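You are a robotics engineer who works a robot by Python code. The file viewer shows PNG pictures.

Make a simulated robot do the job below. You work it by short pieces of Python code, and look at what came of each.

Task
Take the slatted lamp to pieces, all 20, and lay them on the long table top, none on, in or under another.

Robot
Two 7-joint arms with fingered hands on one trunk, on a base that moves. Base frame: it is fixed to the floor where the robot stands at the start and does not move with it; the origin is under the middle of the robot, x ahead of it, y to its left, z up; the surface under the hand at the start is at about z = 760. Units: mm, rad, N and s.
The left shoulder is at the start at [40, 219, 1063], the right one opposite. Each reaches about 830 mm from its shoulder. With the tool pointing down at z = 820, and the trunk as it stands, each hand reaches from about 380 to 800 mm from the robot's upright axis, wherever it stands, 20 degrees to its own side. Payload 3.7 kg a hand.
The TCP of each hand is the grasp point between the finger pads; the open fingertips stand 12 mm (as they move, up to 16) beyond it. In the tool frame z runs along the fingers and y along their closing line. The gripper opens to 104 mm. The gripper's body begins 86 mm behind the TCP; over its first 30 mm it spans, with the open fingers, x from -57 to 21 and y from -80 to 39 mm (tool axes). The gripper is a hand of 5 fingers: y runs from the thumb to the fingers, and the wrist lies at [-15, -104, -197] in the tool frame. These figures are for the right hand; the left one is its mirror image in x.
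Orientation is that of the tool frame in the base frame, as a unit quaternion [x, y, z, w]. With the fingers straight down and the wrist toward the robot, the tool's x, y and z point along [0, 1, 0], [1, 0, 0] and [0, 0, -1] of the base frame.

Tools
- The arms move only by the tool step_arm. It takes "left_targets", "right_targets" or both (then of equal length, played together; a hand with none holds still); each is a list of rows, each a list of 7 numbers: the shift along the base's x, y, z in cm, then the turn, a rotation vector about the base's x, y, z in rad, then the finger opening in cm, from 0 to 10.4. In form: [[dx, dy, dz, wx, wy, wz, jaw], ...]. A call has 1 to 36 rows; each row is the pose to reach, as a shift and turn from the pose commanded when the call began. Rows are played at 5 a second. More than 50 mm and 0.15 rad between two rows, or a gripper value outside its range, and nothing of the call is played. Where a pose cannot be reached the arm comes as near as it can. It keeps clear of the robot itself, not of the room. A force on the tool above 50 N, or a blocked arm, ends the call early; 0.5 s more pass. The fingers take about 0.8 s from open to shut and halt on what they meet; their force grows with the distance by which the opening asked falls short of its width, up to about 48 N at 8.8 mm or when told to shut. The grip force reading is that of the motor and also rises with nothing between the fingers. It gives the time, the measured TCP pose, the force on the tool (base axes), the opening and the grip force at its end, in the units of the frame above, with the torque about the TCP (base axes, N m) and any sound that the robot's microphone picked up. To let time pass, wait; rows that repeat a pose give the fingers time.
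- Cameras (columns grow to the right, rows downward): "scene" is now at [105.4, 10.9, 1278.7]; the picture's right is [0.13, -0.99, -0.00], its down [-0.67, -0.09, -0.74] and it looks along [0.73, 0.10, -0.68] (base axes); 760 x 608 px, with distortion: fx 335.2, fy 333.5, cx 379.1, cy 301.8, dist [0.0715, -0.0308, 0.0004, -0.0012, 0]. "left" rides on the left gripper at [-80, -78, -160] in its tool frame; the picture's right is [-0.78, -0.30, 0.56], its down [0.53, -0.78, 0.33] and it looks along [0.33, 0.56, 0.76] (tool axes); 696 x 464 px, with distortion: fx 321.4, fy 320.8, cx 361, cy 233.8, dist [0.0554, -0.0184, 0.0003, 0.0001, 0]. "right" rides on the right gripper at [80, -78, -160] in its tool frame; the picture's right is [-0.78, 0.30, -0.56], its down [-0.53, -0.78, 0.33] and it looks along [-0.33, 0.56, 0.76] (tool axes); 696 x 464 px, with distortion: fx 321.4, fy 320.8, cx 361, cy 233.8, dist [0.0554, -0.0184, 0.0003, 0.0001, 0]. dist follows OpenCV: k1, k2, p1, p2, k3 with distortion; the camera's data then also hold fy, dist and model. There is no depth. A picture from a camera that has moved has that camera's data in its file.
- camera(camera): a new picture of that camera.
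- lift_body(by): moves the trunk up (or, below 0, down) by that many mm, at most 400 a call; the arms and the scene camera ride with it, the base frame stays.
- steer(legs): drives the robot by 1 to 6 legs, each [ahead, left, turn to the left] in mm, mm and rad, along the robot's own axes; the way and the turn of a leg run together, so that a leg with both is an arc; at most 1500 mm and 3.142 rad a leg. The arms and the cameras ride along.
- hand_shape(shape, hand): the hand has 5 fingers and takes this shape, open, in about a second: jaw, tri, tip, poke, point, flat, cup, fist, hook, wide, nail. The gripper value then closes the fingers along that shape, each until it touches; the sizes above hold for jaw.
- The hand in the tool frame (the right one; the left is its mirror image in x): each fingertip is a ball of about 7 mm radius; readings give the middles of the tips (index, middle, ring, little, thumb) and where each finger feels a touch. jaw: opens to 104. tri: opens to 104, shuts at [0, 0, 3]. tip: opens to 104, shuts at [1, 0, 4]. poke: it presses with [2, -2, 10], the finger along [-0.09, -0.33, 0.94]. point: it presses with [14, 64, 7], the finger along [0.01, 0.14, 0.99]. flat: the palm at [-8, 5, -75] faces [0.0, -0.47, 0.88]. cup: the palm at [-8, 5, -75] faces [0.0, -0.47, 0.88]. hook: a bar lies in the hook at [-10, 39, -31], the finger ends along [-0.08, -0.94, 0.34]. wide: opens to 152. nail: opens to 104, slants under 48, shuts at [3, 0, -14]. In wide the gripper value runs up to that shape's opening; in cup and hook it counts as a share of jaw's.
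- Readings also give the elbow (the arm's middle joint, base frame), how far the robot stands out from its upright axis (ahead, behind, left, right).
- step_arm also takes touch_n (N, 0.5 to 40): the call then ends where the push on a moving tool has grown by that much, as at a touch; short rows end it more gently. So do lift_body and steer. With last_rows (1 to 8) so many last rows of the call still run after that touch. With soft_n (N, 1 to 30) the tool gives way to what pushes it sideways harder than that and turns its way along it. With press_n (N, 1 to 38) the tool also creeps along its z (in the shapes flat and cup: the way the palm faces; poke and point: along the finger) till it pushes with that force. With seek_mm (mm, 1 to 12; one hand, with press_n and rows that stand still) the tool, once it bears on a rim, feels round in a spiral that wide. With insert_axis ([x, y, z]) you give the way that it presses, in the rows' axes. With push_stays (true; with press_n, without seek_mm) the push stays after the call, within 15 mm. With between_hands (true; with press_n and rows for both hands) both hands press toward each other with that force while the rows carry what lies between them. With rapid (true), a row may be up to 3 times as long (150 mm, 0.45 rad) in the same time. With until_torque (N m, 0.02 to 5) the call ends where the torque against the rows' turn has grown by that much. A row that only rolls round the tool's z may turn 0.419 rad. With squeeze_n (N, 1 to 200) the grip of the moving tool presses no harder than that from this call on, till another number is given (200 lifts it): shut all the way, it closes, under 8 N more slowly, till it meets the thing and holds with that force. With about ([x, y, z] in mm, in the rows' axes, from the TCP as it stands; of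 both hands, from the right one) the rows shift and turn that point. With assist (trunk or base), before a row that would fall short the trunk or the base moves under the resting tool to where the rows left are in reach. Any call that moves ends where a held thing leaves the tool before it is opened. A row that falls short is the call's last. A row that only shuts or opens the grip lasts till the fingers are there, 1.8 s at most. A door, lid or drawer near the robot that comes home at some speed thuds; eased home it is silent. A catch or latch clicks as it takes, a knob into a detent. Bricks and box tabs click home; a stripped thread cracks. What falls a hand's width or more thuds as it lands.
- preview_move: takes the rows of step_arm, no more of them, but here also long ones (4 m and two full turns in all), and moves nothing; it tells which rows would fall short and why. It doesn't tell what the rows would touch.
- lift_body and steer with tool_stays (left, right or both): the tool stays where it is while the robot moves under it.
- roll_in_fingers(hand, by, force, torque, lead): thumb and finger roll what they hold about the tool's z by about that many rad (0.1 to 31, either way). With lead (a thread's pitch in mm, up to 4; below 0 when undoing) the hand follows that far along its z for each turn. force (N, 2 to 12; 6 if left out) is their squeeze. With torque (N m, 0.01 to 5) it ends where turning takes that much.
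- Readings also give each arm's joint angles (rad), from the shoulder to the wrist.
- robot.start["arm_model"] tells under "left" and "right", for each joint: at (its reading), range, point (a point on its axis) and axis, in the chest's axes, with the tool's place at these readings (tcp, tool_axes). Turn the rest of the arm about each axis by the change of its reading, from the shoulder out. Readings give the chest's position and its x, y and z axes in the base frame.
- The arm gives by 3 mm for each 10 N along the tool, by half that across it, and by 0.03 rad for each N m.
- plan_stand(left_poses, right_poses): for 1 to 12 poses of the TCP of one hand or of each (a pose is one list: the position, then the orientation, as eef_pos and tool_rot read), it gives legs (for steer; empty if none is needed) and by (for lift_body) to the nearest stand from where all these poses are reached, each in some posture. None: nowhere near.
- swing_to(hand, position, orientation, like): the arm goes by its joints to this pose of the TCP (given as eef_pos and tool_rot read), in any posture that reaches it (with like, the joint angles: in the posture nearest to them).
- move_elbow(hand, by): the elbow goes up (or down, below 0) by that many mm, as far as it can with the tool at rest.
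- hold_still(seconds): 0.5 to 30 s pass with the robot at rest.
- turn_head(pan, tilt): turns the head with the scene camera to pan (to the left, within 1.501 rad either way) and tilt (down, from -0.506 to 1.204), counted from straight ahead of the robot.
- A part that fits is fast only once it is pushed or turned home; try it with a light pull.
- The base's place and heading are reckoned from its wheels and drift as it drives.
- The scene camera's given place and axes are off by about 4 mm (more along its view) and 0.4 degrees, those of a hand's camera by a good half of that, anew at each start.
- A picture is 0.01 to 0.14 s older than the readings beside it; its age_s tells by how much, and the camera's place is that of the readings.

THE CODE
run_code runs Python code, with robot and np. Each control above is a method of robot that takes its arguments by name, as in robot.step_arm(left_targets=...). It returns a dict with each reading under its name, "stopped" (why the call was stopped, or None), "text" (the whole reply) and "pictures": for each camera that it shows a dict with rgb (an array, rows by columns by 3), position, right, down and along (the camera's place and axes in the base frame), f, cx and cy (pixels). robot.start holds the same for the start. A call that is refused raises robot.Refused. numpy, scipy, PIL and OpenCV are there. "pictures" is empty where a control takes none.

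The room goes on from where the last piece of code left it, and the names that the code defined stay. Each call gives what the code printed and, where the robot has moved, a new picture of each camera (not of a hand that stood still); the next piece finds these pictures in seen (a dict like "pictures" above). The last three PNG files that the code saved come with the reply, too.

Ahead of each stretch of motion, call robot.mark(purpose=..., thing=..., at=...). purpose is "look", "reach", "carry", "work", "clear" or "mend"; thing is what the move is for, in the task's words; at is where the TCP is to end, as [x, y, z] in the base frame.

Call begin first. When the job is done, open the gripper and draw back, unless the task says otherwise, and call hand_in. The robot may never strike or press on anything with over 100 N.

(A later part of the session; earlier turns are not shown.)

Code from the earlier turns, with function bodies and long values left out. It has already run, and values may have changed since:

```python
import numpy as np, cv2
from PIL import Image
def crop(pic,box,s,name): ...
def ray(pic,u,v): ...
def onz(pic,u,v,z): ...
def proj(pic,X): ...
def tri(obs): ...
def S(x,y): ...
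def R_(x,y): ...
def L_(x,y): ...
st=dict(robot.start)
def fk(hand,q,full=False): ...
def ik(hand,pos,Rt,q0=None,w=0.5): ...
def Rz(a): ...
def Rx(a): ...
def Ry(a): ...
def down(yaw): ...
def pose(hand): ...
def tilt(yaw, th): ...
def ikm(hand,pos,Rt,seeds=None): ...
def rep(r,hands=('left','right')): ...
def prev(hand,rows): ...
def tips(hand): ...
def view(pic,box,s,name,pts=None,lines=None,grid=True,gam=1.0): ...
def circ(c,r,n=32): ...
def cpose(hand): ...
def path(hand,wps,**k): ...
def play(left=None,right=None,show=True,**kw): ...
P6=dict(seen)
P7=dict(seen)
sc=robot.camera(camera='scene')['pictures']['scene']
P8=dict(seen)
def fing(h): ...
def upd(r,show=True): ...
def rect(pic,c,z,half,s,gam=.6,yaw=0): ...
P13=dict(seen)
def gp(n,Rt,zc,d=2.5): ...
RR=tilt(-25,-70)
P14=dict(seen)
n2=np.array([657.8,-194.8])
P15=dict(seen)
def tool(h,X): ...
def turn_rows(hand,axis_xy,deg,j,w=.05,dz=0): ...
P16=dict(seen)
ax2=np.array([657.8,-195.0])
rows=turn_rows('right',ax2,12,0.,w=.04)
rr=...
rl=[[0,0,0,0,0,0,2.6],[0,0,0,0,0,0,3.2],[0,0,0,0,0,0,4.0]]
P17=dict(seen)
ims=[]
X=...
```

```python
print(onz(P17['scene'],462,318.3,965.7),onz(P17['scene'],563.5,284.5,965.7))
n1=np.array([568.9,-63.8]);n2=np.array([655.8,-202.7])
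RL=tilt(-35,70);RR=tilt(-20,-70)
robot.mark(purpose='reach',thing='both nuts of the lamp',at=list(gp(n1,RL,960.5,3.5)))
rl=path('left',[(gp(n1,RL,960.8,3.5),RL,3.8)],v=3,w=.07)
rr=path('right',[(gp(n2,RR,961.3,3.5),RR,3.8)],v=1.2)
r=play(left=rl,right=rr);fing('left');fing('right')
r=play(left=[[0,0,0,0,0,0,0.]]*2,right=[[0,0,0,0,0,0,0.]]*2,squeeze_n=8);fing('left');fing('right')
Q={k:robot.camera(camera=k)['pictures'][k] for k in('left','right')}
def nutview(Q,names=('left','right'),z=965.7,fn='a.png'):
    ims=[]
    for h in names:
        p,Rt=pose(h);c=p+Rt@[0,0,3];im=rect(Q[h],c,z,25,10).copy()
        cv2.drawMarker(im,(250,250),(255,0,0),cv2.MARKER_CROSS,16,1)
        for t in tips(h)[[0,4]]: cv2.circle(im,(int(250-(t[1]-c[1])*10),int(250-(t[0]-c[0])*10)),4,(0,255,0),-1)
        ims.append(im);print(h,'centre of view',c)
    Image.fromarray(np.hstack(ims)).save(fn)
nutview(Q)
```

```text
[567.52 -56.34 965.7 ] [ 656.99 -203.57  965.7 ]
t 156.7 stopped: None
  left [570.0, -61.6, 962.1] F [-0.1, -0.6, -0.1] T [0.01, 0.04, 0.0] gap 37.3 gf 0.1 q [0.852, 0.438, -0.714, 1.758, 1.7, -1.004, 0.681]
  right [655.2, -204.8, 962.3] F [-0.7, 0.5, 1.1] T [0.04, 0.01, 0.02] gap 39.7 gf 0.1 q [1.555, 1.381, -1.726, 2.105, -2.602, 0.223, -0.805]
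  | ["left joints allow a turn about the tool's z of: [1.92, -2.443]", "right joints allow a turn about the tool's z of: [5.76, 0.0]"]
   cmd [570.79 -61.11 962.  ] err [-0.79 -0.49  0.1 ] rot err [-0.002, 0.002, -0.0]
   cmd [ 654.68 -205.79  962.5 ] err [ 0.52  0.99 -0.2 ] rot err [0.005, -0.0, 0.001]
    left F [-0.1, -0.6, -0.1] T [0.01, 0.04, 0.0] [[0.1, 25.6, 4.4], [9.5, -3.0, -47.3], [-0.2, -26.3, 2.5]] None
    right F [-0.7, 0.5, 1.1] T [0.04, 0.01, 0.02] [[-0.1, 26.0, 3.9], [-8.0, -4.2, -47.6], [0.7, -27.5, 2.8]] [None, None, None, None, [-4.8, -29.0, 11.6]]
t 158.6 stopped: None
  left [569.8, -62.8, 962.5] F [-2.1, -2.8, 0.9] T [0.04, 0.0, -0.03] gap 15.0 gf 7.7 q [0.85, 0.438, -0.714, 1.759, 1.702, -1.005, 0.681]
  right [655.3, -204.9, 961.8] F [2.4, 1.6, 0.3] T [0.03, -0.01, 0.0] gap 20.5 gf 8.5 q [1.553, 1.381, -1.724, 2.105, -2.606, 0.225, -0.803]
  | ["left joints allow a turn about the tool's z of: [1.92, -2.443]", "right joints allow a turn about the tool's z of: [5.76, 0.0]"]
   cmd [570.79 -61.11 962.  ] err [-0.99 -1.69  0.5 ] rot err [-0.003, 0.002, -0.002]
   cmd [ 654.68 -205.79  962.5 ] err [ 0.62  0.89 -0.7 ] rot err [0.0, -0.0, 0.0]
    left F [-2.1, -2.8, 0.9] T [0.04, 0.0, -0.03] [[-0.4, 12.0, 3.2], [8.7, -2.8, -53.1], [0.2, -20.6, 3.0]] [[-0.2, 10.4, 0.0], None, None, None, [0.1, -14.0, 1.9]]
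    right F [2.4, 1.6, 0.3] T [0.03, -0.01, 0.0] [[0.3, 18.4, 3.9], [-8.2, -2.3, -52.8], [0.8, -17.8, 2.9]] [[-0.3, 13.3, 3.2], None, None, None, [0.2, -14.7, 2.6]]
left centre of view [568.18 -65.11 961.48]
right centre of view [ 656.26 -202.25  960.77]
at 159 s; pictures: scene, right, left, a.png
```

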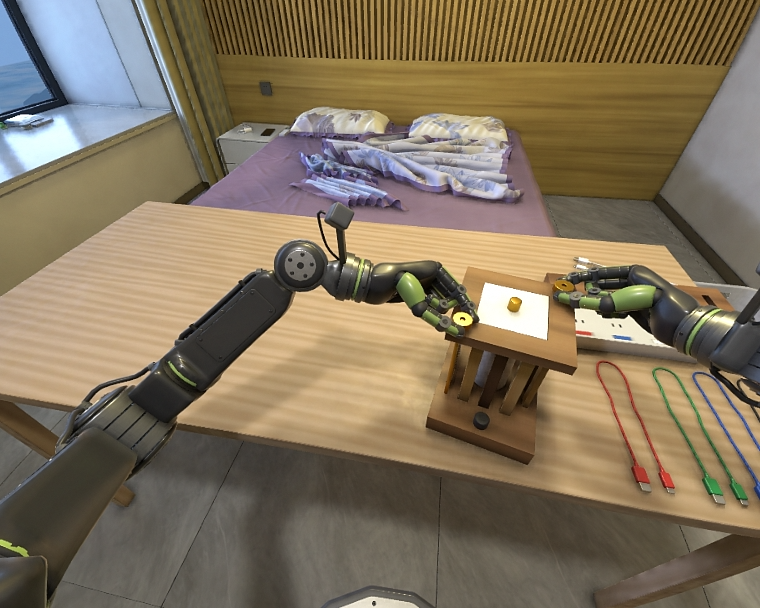

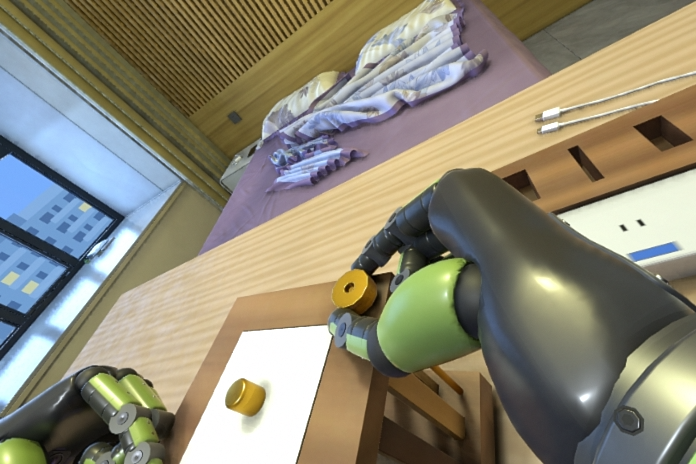

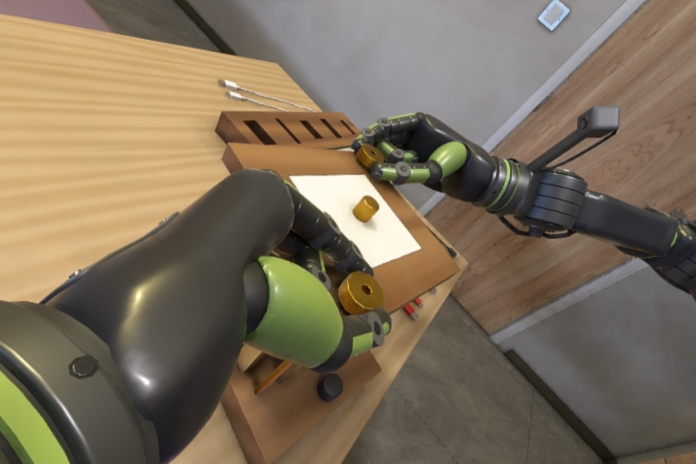

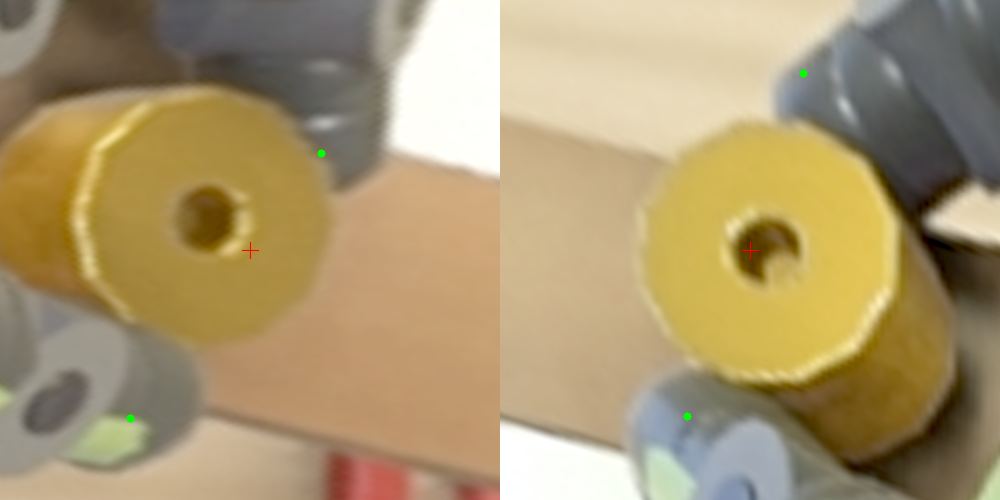

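```python
print('P8 left',proj(P8['left'],[554,-44.3,965.7]),'seen (387.5,300)')
print('P6 right',proj(P6['right'],[664.1,-171.9,965.7]),'seen (342.3,301.7)')
print('P7 right',proj(P7['right'],[664.1,-171.9,965.7]),'seen (360,291)')
print('P8 scene',proj(sc,[554,-44.3,965.7]),'seen (453,325.6)',proj(P6['scene'],[664.1,-171.9,965.7]),'seen (541,279)')
uvq=proj(Q['left'],[568.18+3.3,-65.11+4,965.7])[0];print(uvq)
d=proj(P8['left'],[554,-44.3,965.7])[0]-[387.5,300]
for pp,uv in((P13,(384.5,271.5)),(P14,(349.5,301)),(P15,(369,284.5)),(P17,(368,282)),(Q,uvq)):
    print(onz(pp['left'],*(np.array(uv)+d),965.7))
```

```text
P8 left [[393.6 304.1]] seen (387.5,300)
P6 right [[340.29 302.55]] seen (342.3,301.7)
P7 right [[356.6  293.37]] seen (360,291)
P8 scene [[453.87 325.09]] seen (453,325.6) [[540.71 279.57]] seen (541,279)
[365.76 288.86]
[561.75 -53.57 965.7 ]
[560.4  -57.62 965.7 ]
[561.76 -58.79 965.7 ]
[567.56 -64.38 965.7 ]
[567.26 -62.5  965.7 ]
at 159 s; pictures: none, as the robot has not moved
```

```python
print(tri([(P13['left'],*(np.array((384.5,271.5))+d)),(P14['left'],*(np.array((349.5,301))+d))]))
dv=RL@np.array([0,-2,-4.0]);dv[2]=-0.5
r=play(left=[[0,0,0,0,0,0,3.2],[*(dv/10),0,0,0,3.2],[*(dv/10),0,0,0,3.2]],show=False)
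r=play(left=[[0,0,0,0,0,0,0.]]*2,squeeze_n=8);fing('left');fing('right')
Q={k:robot.camera(camera=k)['pictures'][k] for k in('left','right')};nutview(Q)
```

```text
(array([560.17, -53.3 , 969.33]), [0.6, 0.6])
   cmd [571.3  -56.88 961.5 ] err [-0.9   0.48  0.4 ] rot err [-0.003, 0.001, 0.001]
t 161.4 stopped: None
  left [570.5, -56.6, 961.9] F [0.8, -1.0, 0.7] T [0.02, -0.04, 0.04] gap 22.2 gf 4.0 q [0.846, 0.447, -0.707, 1.759, 1.71, -1.009, 0.672]
  | ["left joints allow a turn about the tool's z of: [1.92, -2.443]"]
   cmd [571.3  -56.88 961.5 ] err [-0.8   0.28  0.4 ] rot err [-0.003, 0.001, 0.001]
    left F [0.8, -1.0, 0.7] T [0.02, -0.04, 0.04] [[-0.7, 16.1, 3.8], [8.6, -4.1, -49.5], [-0.1, -19.2, 3.5]] [[-0.1, 11.5, 3.9], None, None, None, [-0.2, -13.2, 1.6]]
    right F [1.5, 2.6, -0.2] T [0.02, 0.05, 0.04] [[0.0, 17.3, 4.4], [-7.8, -3.2, -59.1], [0.8, -17.8, 2.9]] [[-0.2, 12.8, 2.0], None, None, None, [-0.2, -12.4, 2.0]]
left centre of view [568.88 -58.91 960.88]
right centre of view [ 656.96 -202.25  960.47]
at 161 s; pictures: scene, left, a.png
```

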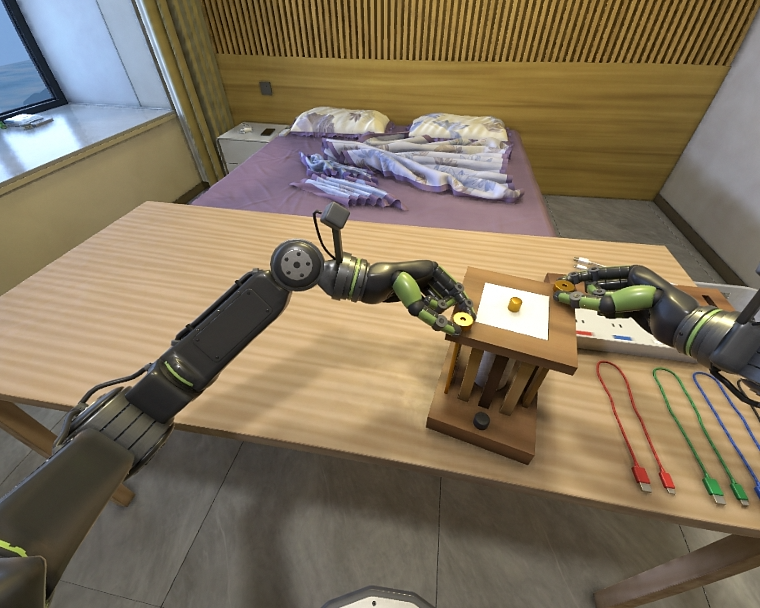

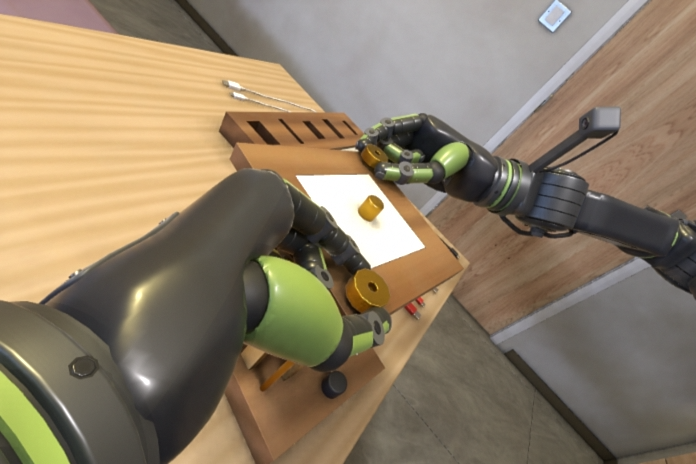

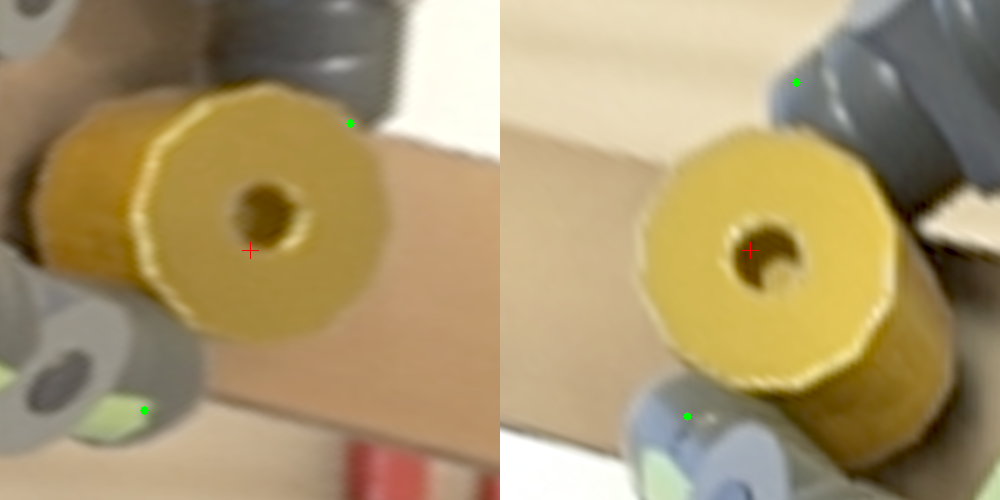

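```python
def turn_list(hand,axis_xy,degs,js,dz=0):
    p,Rt=cpose(hand);a=np.array([axis_xy[0],axis_xy[1],p[2]]);rows=[]
    for t,j in zip(degs,js):
        q=a+Rz(t)@(p-a)+[0,0,dz*t/360];rows.append([float(x) for x in[*((q-p)/10),0,0,np.radians(t),j]])
    return rows
p,Rt=cpose('left');ax1=(p+Rt@[0,-1,3.0])[:2]
robot.mark(purpose='work',thing='near nut of the lamp',at=list(p))
r=play(left=turn_list('left',ax1,[2,8,16,24,32,37],[0]*6),squeeze_n=35);fing('left');fing('right')
Q2={k:robot.camera(camera=k)['pictures'][k] for k in('left','right')};nutview(Q2)
```

```text
t 163.1 stopped: None
  left [567.5, -55.1, 962.7] F [-2.7, 3.1, 1.2] T [0.06, 0.16, -0.23] gap 17.0 gf 35.0 q [0.646, 0.464, -0.721, 2.269, 0.597, -1.018, 1.7]
  | ["left joints allow a turn about the tool's z of: [6.283, -1.745]"]
   cmd [569.77 -55.76 961.5 ] err [-2.27  0.66  1.2 ] rot err [0.006, 0.002, -0.007]
    left F [-2.7, 3.1, 1.2] T [0.06, 0.16, -0.23] [[-1.1, 16.2, 4.8], [8.4, -2.8, -58.2], [0.9, -16.3, 2.7]] [[0.3, 12.8, 3.7], None, None, None, [3.2, -13.4, 5.3]]
    right F [2.9, 1.0, 0.1] T [0.0, 0.0, 0.01] [[0.0, 17.3, 4.4], [-7.8, -3.2, -59.1], [0.8, -17.8, 2.9]] [[-1.4, 13.3, 2.5], None, None, None, [0.0, -13.5, 2.2]]
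left centre of view [567.58 -57.91 961.66]
right centre of view [ 654.76 -201.55  960.17]
at 163 s; pictures: scene, left, a.png
```

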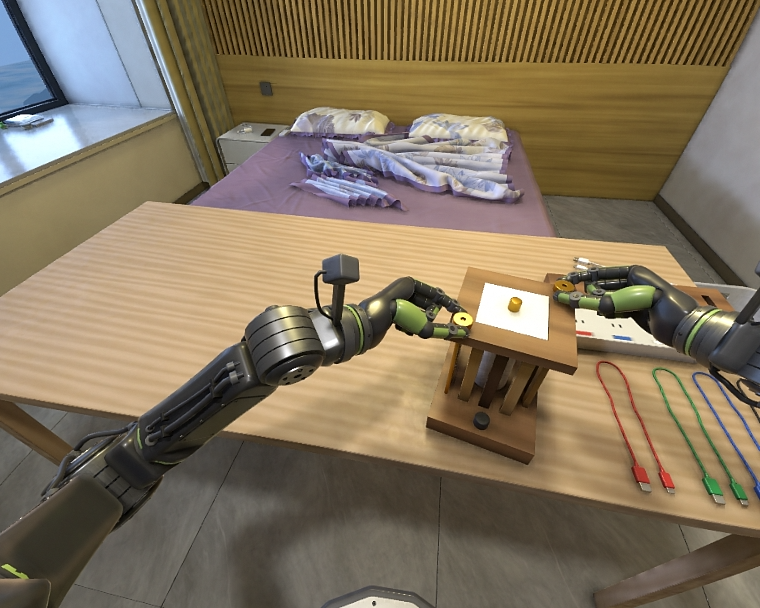

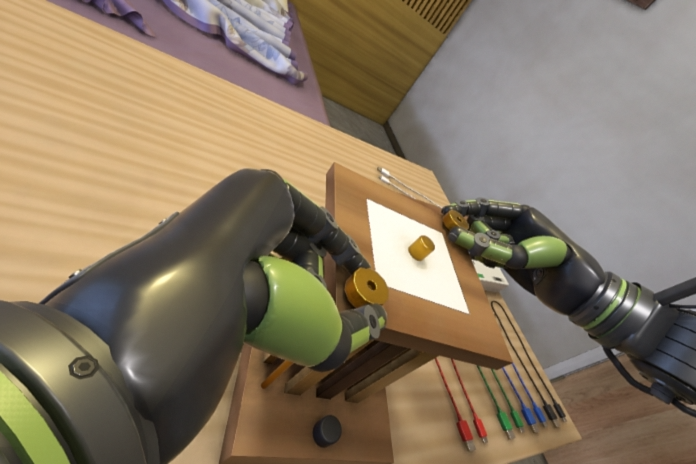

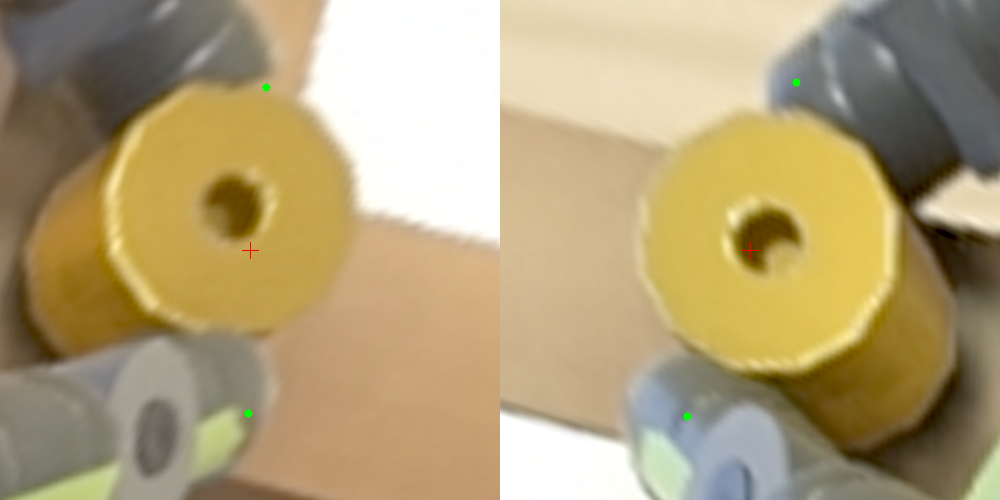

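```python
from scipy.ndimage import map_coordinates,gaussian_filter
def fitnut(pic,c,z,rng=6):
    s=6;half=24;im=rect(pic,c,z,half,s).astype(float)
    im=np.stack([gaussian_filter(im[...,k],1.2) for k in range(3)],-1)
    gy,gx=np.gradient(im,axis=(0,1))
    def score(a,b,ph,R=13.0):
        P_=[];N_=[]
        for k in range(12):
            t=ph+np.radians(30*k+15);n=np.array([np.cos(t),np.sin(t)]);tt=np.array([-n[1],n[0]])
            for u in(-2.4,-1.2,0,1.2,2.4): P_.append(n*R*.966+tt*u);N_.append(n)
        for k in range(20):
            t=np.radians(18*k);n=np.array([np.cos(t),np.sin(t)]);P_.append(n*3.3);N_.append(n)
        P_=np.array(P_)+[a,b];N_=np.array(N_)
        rr=(half-P_[:,0])*s-.5;cc=(half-P_[:,1])*s-.5;v=0
        for k in range(3):
            v=v+(map_coordinates(gy[...,k],[rr,cc],order=1)*N_[:,0]+map_coordinates(gx[...,k],[rr,cc],order=1)*N_[:,1])**2
        return np.mean(v**.25)
    best=max(((score(a,b,0.26),a,b) for a in np.arange(-rng,rng+.1,.7) for b in np.arange(-rng,rng+.1,.7)))
    _,a0,b0=best
    best=max(((score(a,b,np.radians(ph)),a,b,ph) for a in a0+np.arange(-.6,.61,.3) for b in b0+np.arange(-.6,.61,.3) for ph in range(0,30,2)))
    return np.array([c[0]+best[1],c[1]+best[2]]),best[3],round(best[0],2)
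def cam(k): return robot.camera(camera=k)['pictures'][k]
print(fitnut(Q['left'],[570,-59],965.7),fitnut(Q2['left'],[570,-59],965.7),fitnut(Q['right'],[656,-202],965.7),fitnut(Q2['right'],[656,-202],965.7))
SG={'left':1,'right':-1}
def regrip(h,n,y0,zc,th=70,op=3.6,dd=3.2):
    """open, swing back about the nut, correct the residual, close lightly"""
    p,Rt=cpose(h);R1=tilt(y0,SG[h]*th);tgt=gp(n,R1,zc,dd)
    rows=[[0,0,0,0,0,0,op-.4]]+path(h,[(tgt,R1,op)],w=.14,j0=op,ease=False)
    rows.append(rows[-1])
    play(**{h:rows},show=False)
    e=np.clip(tgt-pose(h)[0],-2.5,2.5)*.07
    play(**{h:[[*e,0,0,0,2.9],[*e,0,0,0,0.],[*e,0,0,0,0.]]},squeeze_n=8,show=False)
    print('  grip err',pose(h)[0]-tgt);fing(h)
n1=np.array([568.,-57.6])
robot.mark(purpose='work',thing='near nut of the lamp',at=list(gp(n1,RL,961)))
regrip('left',n1,-40,961)
print(fitnut(cam('left'),n1+[3,0],965.7))
Q={k:cam(k) for k in('left','right')};nutview(Q)
```

```text
(array([572.4, -60.1]), 26, np.float64(3.24)) (array([571.7, -55.9]), 22, np.float64(3.78)) (array([ 655.9, -204.2]), 12, np.float64(3.92)) (array([ 655.6, -203.8]), 14, np.float64(4.0))
   cmd [569.93 -55.3  962.09] err [-1.93  0.4   1.01] rot err [0.004, 0.001, -0.003]
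   cmd [571.29 -55.57 961.39] err [0.41 0.07 1.71] rot err [0.002, -0.001, 0.001]
  grip err [ 1.77 -0.2   1.01]
    left F [1.7, -1.0, 3.0] T [-0.06, -0.02, 0.0] [[0.4, 17.3, 4.5], [7.8, -4.0, -55.1], [0.5, -16.2, 2.0]] [[1.5, 14.1, 6.0], None, None, None, [-0.3, -12.4, 3.3]]
(array([570.6, -62.2]), 22, np.float64(3.09))
left centre of view [569.89 -57.66 962.07]
right centre of view [ 655.66 -202.25  961.37]
at 168 s; pictures: scene, right, left, a.png
```

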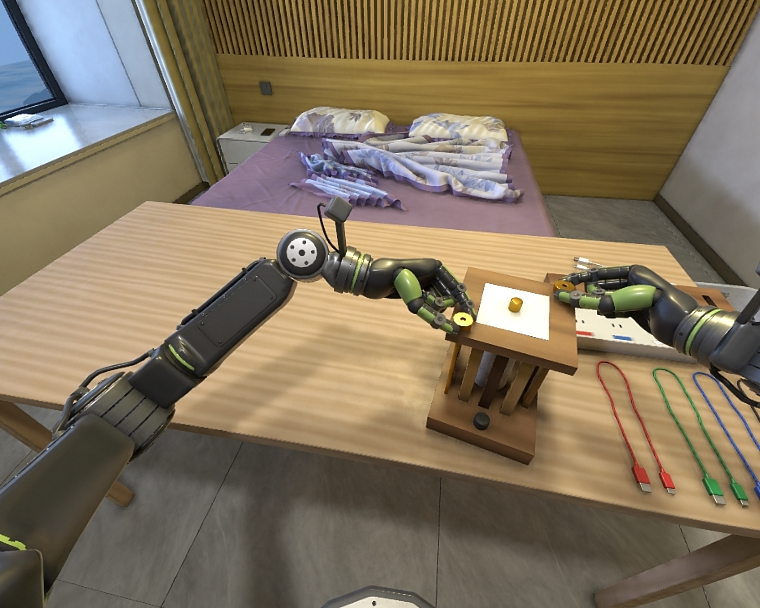

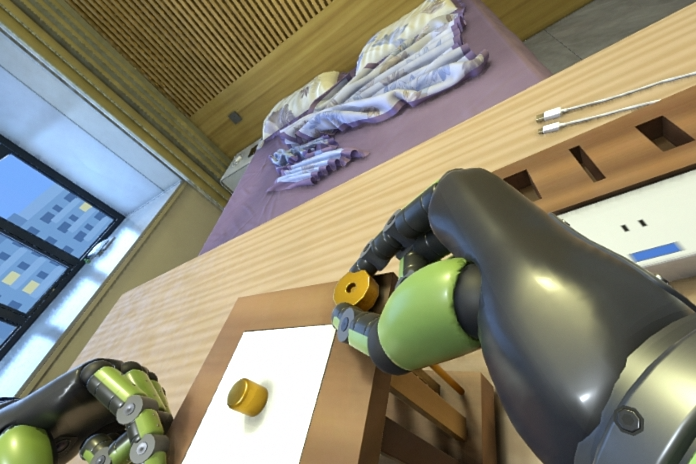

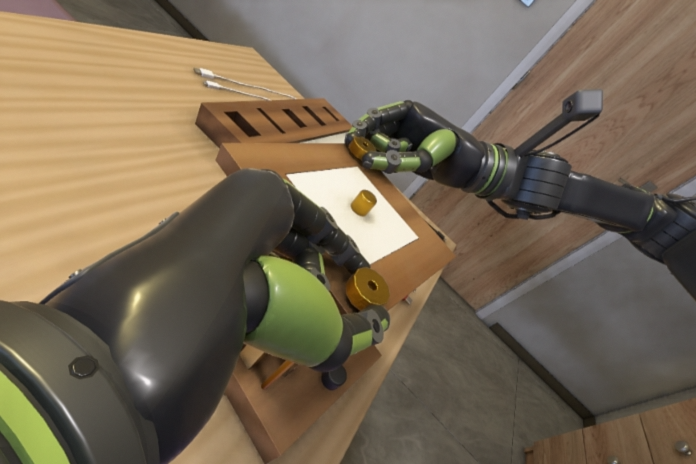

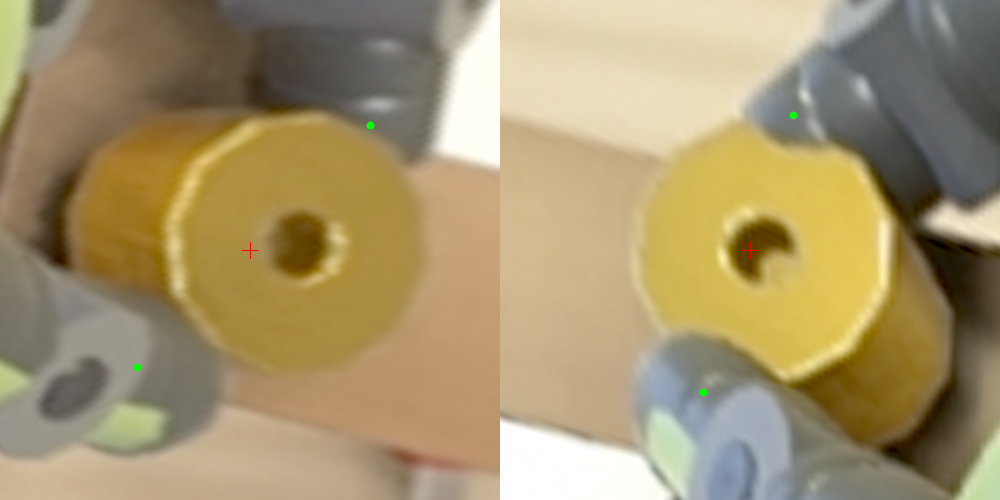

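```python
fing('right');print(st['right_finger_force'],st['right_finger_gap'],st['right_eef_pos'],st['left_finger_force'])
```

```text
right F [1.3, 2.9, 0.9] T [0.01, -0.01, -0.04] [[-0.6, 14.1, 3.8], [-7.8, -3.2, -59.1], [1.2, -15.0, 2.0]] [[-0.1, 13.4, 1.8], None, None, None, [-0.5, -12.8, 0.4]]
7.5 18.1 [654.7, -204.9, 962.4] 7.7
at 168 s; pictures: none, as the robot has not moved
```

```python
ax1=np.array([569.5,-58.8])
r=play(left=turn_list('left',ax1,[2,8,16,24,32,40,45],[0]*7),squeeze_n=35);fing('left');fing('right')
Q2={k:cam(k) for k in('left','right')};nutview(Q2);print(fitnut(Q2['left'],[571,-58],965.7))
```

```text
t 169.8 stopped: None
  left [566.6, -53.1, 963.6] F [-1.4, 0.9, 2.0] T [0.06, 0.16, -0.28] gap 17.0 gf 35.1 q [0.682, 0.49, -0.785, 2.302, 0.497, -1.033, 1.827]
  | ["left joints allow a turn about the tool's z of: [6.283, -1.571]"]
   cmd [568.48 -55.26 961.39] err [-1.88  2.16  2.21] rot err [-0.002, 0.002, -0.011]
    left F [-1.4, 0.9, 2.0] T [0.06, 0.16, -0.28] [[-0.1, 17.8, 4.2], [8.1, -3.1, -57.8], [0.4, -13.9, 1.9]] [[0.0, 15.2, 3.1], None, None, None, [2.6, -11.1, 5.8]]
    right F [2.7, 2.3, 0.9] T [-0.02, 0.0, 0.04] [[-0.6, 14.1, 3.8], [-7.8, -3.2, -59.1], [1.0, -14.2, 1.3]] [[-0.3, 13.2, 2.7], None, None, None, [-0.1, -12.0, 1.4]]
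left centre of view [566.81 -55.91 962.58]
right centre of view [ 655.46 -202.05  961.47]
(array([572.4, -58.1]), 6, np.float64(3.47))
at 170 s; pictures: scene, left, a.png
```

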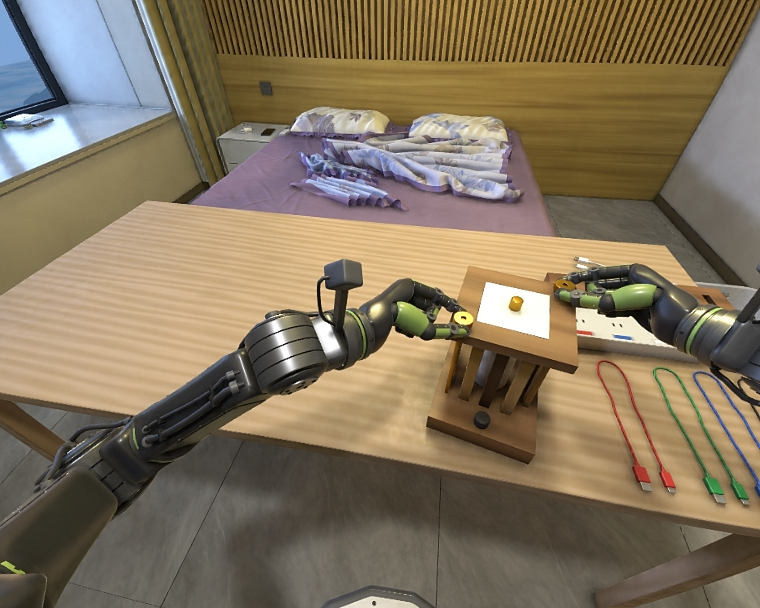

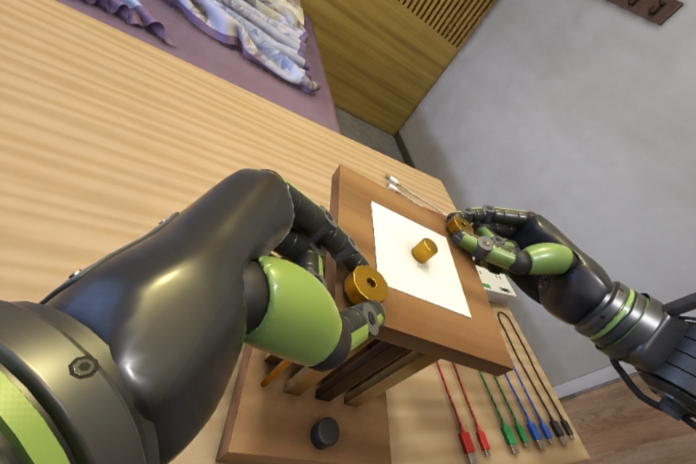

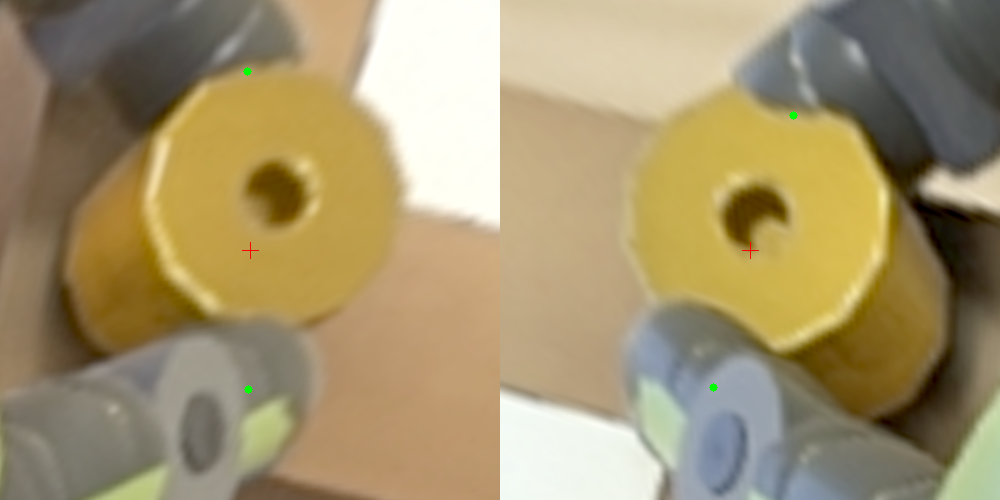

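```python
r=play(left=turn_list('left',np.array([568.7,-58.3]),[7,14],[0]*2),squeeze_n=35);fing('left');fing('right')
Q3={k:cam(k) for k in('left','right')};nutview(Q3);print(fitnut(Q3['left'],[571,-58],965.7))
```

```text
t 170.7 stopped: None
  left [565.4, -54.2, 963.2] F [-2.4, 2.8, 2.5] T [-0.03, 0.04, -0.05] gap 17.2 gf 35.1 q [0.611, 0.332, -0.838, 2.391, 0.106, -1.326, 1.976]
  | ["left joints allow a turn about the tool's z of: [6.109, -1.222]"]
   cmd [567.75 -55.4  961.39] err [-2.35  1.2   1.81] rot err [0.001, 0.002, -0.007]
    left F [-2.4, 2.8, 2.5] T [-0.03, 0.04, -0.05] [[-0.7, 14.6, 3.6], [8.1, -3.1, -57.8], [-0.3, -9.9, 0.5]] [[-0.4, 14.9, 2.9], None, None, None, [1.1, -8.9, 0.5]]
    right F [2.9, 2.7, 0.2] T [0.0, 0.0, 0.01] [[1.3, 13.7, 4.1], [-7.8, -3.2, -59.1], [1.0, -14.2, 1.3]] [[1.2, 12.9, 2.3], None, None, None, [1.4, -12.6, 0.9]]
left centre of view [566.3  -56.87 962.17]
right centre of view [ 655.36 -201.85  961.37]
(array([572.3, -57. ]), 22, np.float64(3.34))
at 171 s; pictures: scene, left, a.png
```

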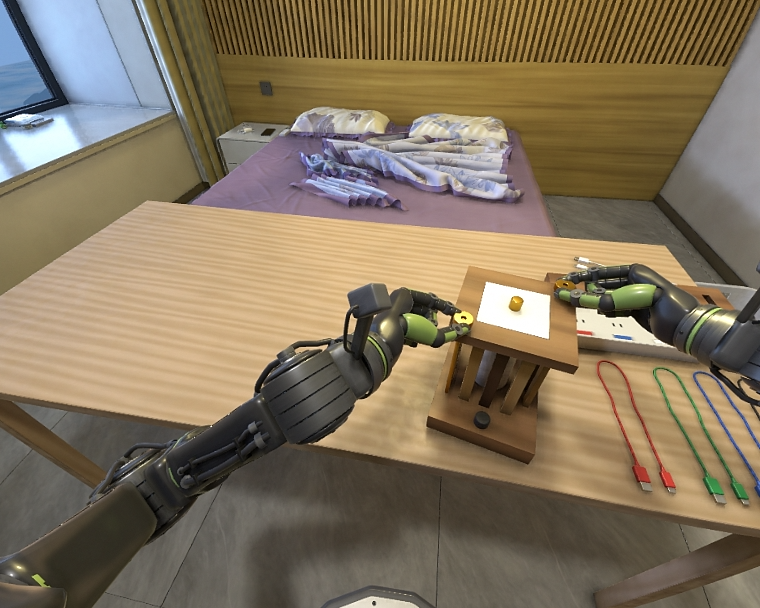

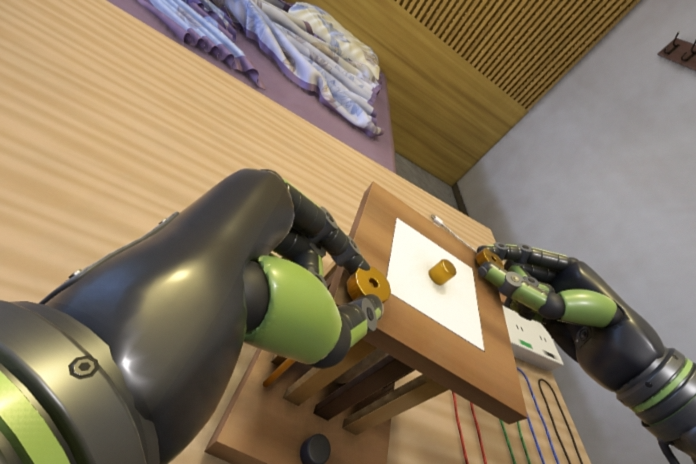

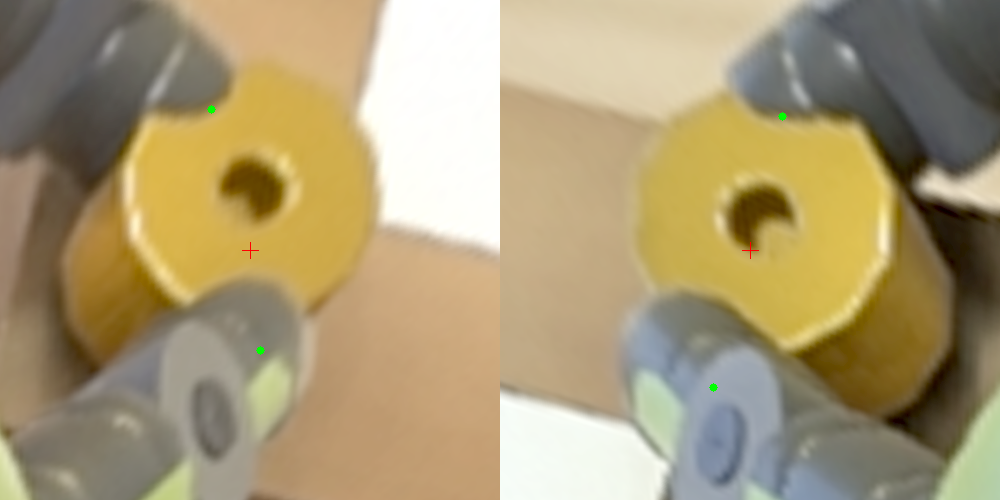

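```python
robot.mark(purpose='work',thing='far nut of the lamp',at=list(gp(n2,RR,961)))
r=play(left=[[0,0,0,0,0,0,0.]],right=[[0,0,0,0,0,0,3.8]],squeeze_n=6,show=False)
r=upd(robot.move_elbow(hand='right',by=-150),False);rep(r,['right']);print(r['right_elbow'])
pr=cam('right');f=fitnut(pr,[656,-203],965.5);print(f)
fing('left');fing('right')
Q={k:cam(k) for k in('left','right')};nutview(Q)
```

```text
cmd [567.75 -55.4  961.39] err [-2.45  3.2   2.01] rot err [0.0, -0.0, -0.0]
   cmd [ 654.68 -205.79  962.5 ] err [-0.68  0.69  0.  ] rot err [0.0, -0.0, 0.0]
t 174.7 stopped: None
  right [653.6, -205.3, 962.8] F [-0.3, -0.1, 3.2] T [0.07, 0.07, -0.02] gap 39.0 gf 0.1 q [0.323, 1.04, -0.208, 2.103, -2.042, 0.654, -1.691]
[251.4, -490.9, 917.4]
(array([ 658. , -202.7]), 12, np.float64(3.49))
    left F [1.2, 3.8, 2.6] T [-0.03, -0.01, 0.01] [[-0.8, 14.3, 3.9], [8.3, -2.4, -58.4], [1.6, -14.4, 1.7]] [[-0.6, 12.8, 3.9], None, None, None, [2.9, -11.8, 5.2]]
    right F [-0.3, -0.1, 3.2] T [0.07, 0.07, -0.02] [[0.1, 26.8, 3.8], [-9.0, -4.3, -46.9], [1.1, -26.9, 3.2]] [None, None, None, None, [-4.3, -28.7, 10.8]]
left centre of view [566.93 -56.06 962.08]
right centre of view [ 654.56 -202.65  961.78]
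at 175 s; pictures: scene, right, a.png
```

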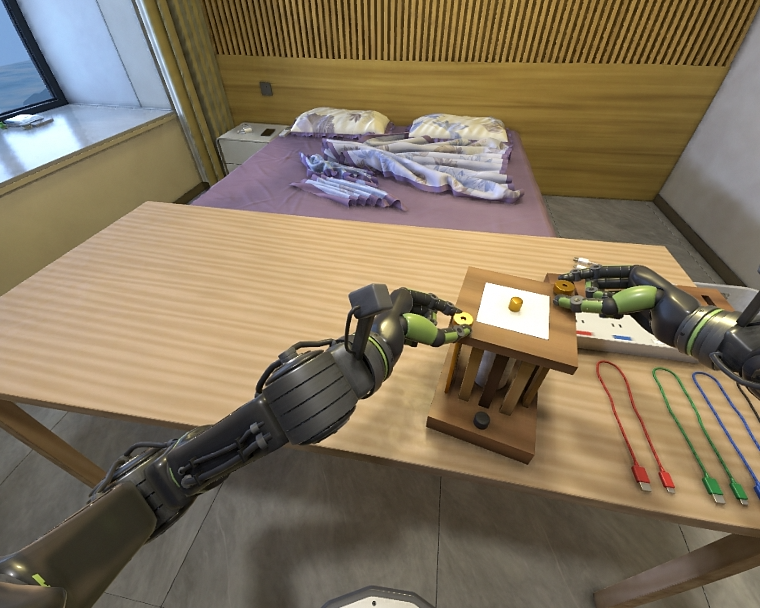

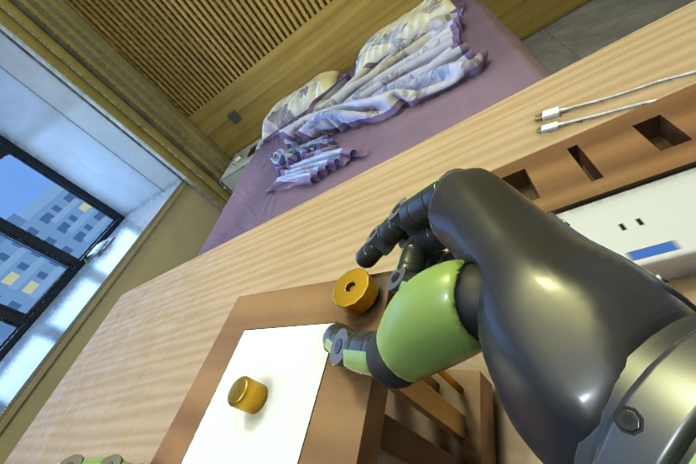

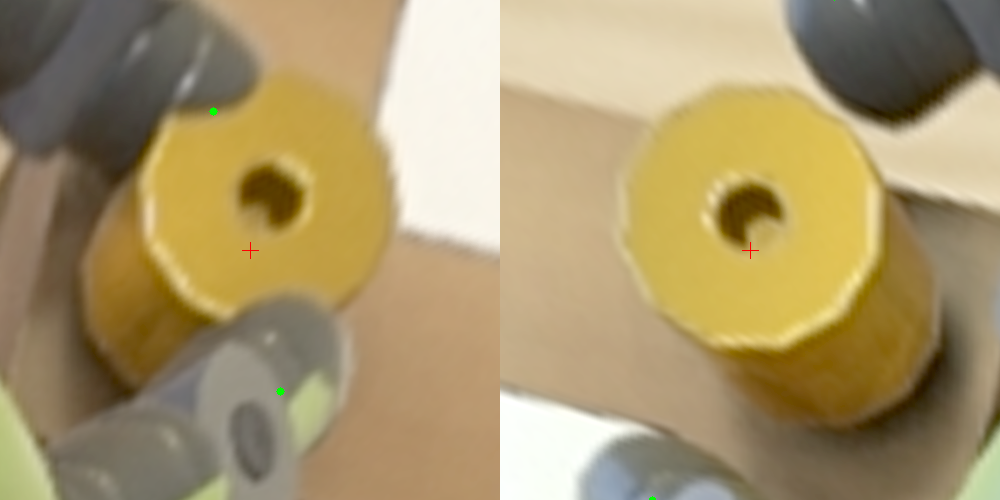

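```python
n2=np.array([657.8,-202.7])
regrip('right',n2,-35,961.3,dd=3.7)
Q={k:cam(k) for k in('left','right')};nutview(Q);print(fitnut(Q['right'],n2,965.5),st['right_joint angles'])
```

```text
cmd [ 655.81 -205.55  962.57] err [-3.41 -2.85  2.63] rot err [0.005, -0.002, 0.002]
   cmd [ 657.56 -203.8   960.82] err [-0.76  0.1   1.08] rot err [0.004, -0.005, 0.003]
  grip err [ 0.99  1.85 -0.67]
    right F [-0.1, -2.4, 1.2] T [0.02, 0.01, 0.01] [[1.3, 16.4, 3.1], [-8.0, -3.4, -55.9], [0.9, -18.2, 1.7]] [[0.9, 11.9, 3.0], None, None, None, [-2.0, -16.0, 5.7]]
left centre of view [566.83 -56.27 962.18]
right centre of view [ 658.42 -201.38  960.89]
(array([ 657.7, -204.1]), 12, np.float64(4.02)) [0.281, 0.852, -0.159, 2.267, -2.578, 0.929, -1.314]
at 178 s; pictures: scene, right, a.png
```

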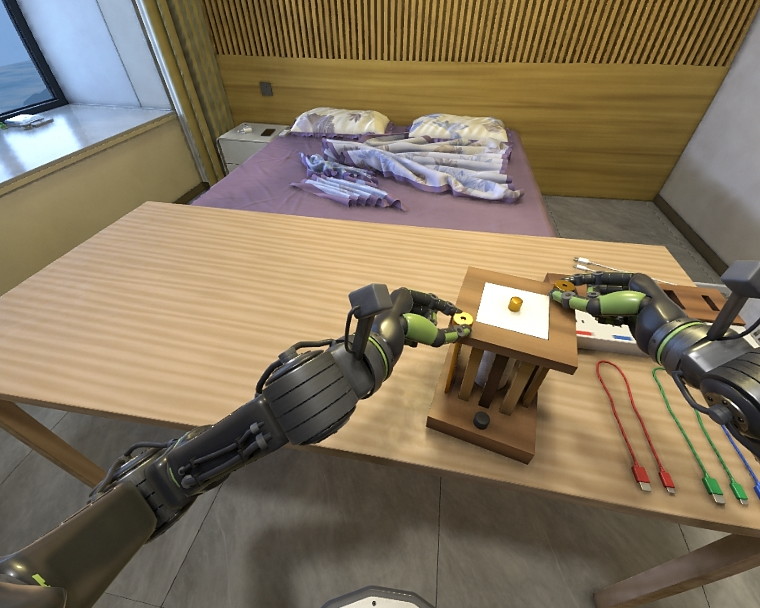

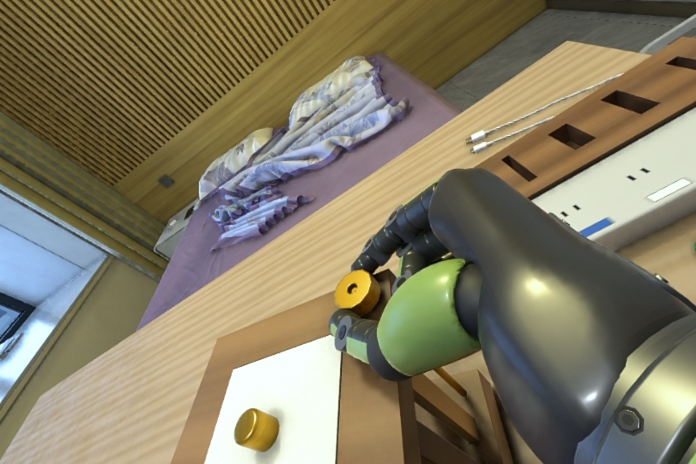

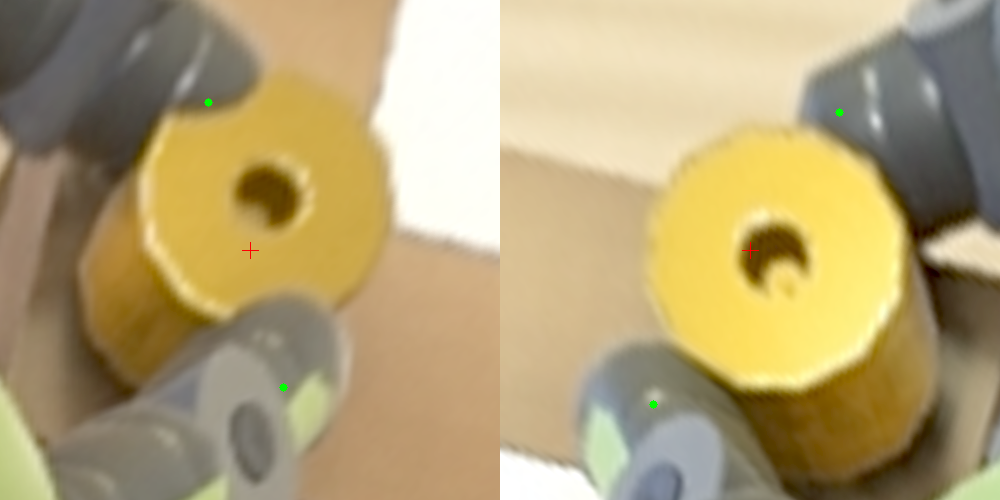

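```python
p,Rt=cpose('right');dv=Rt@np.array([0,-.5,-3.0]);dv[2]=0.3
r=play(right=[[0,0,0,0,0,0,3.1],[*(dv/10),0,0,0,3.1],[*(dv/10),0,0,0,3.1],[*(dv/10),0,0,0,0.],[*(dv/10),0,0,0,0.]],squeeze_n=8,show=False);fing('right')
f=fitnut(cam('right'),n2,965.5);p,Rt=pose('right');tl=tool('right',[*f[0],961]);print(f,tl)
if abs(tl[2]-3)<1.8:
    ax2=(cpose('right')[0]+Rt@[0,0,2.7])[:2]
    r=play(right=turn_list('right',ax2,[2,8,16,24,32,40,46],[0]*7),squeeze_n=35);fing('right');fing('left')
Q={k:cam(k) for k in('left','right')};nutview(Q);print(fitnut(Q['right'],n2,965.5))
```

```text
cmd [ 655.53 -205.82  961.12] err [-0.63  1.02  1.08] rot err [0.004, -0.002, 0.004]
    right F [0.2, 0.2, 1.8] T [0.03, 0.02, 0.0] [[0.2, 16.7, 4.1], [-9.1, -3.9, -49.4], [0.4, -17.8, 3.8]] [[0.0, 11.2, 5.0], None, None, None, [-0.7, -15.2, 4.7]]
(array([ 655.3, -206.2]), 16, np.float64(4.03)) [-1.44  1.13 -0.46]
left centre of view [566.83 -56.17 962.18]
right centre of view [ 656.51 -202.48  961.19]
(array([ 655.3, -206.2]), 16, np.float64(4.09))
at 180 s; pictures: scene, right, a.png
```

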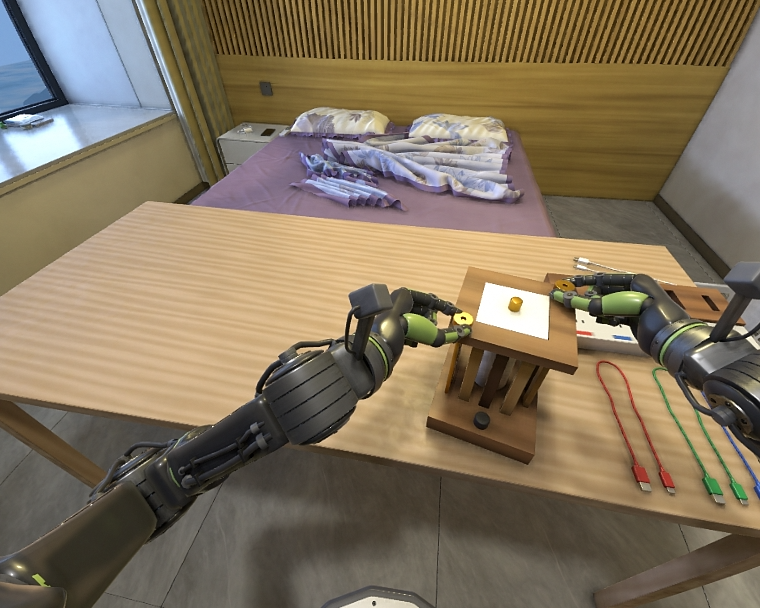

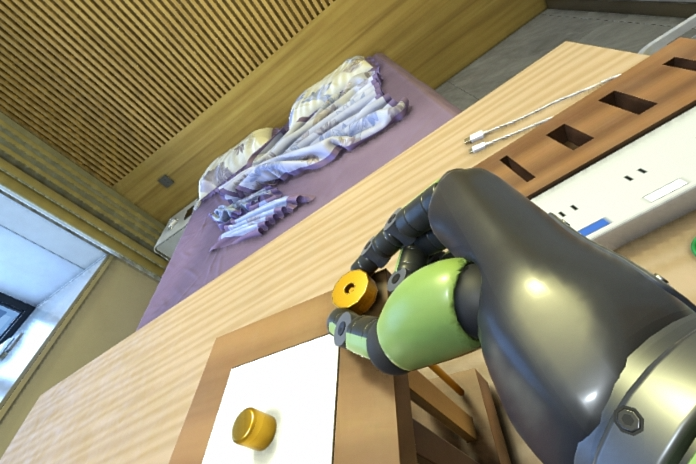

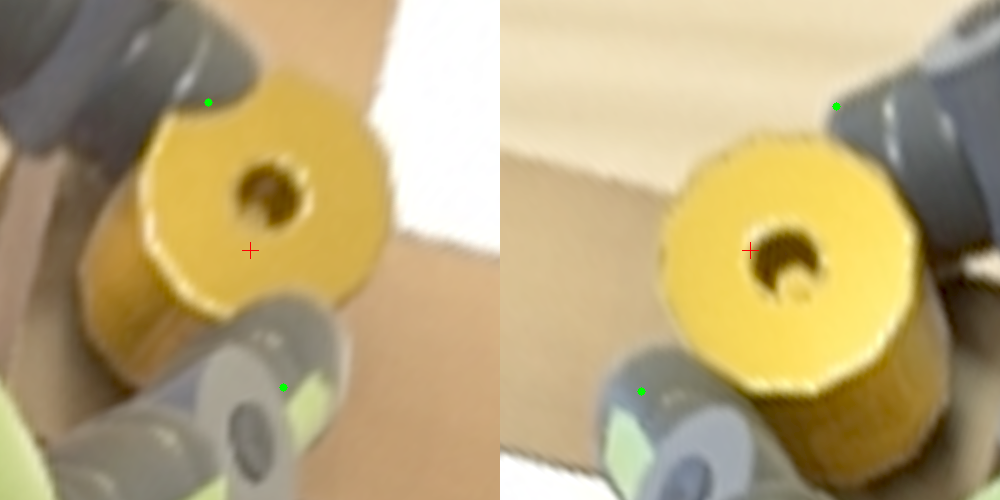

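```python
p,Rt=cpose('right');ax2=(p+Rt@[0,0,3.0])[:2]
rows=turn_list('right',ax2,[2,8,16,24,32,40,46],[0]*7)
for rw in rows: rw[1]-=.08
r=play(right=rows,squeeze_n=35);fing('right');fing('left')
Q={k:cam(k) for k in('left','right')};nutview(Q);print(fitnut(Q['right'],n2,965.5))
```

```text
t 181.5 stopped: None
  right [656.1, -207.4, 964.6] F [1.8, 0.4, 6.5] T [0.03, 0.09, -0.03] gap 7.4 gf 35.3 q [0.649, 0.904, -0.335, 1.595, -1.145, 1.052, -2.705]
  | ["right joints allow a turn about the tool's z of: [2.269, -0.175]"]
   cmd [ 657.68 -207.08  961.12] err [-1.58 -0.32  3.48] rot err [0.006, -0.003, -0.002]
    right F [1.8, 0.4, 6.5] T [0.03, 0.09, -0.03] [[6.5, -15.1, -9.5], [-8.8, -1.9, -57.9], [14.3, 22.9, -16.9]] [[0.7, -11.9, -6.3], None, None, None, None]
    left F [1.6, 4.4, 0.5] T [-0.03, 0.01, 0.09] [[-1.9, 9.3, 2.2], [7.0, -2.7, -57.9], [-0.8, -9.0, 0.7]] [[-5.8, 8.7, 9.6], None, None, None, [2.5, -10.3, 9.3]]
left centre of view [567.12 -56.96 960.87]
right centre of view [ 655.57 -204.63  963.59]
(array([ 651.2, -205.8]), 26, np.float64(2.48))
at 182 s; pictures: scene, right, left, a.png
```

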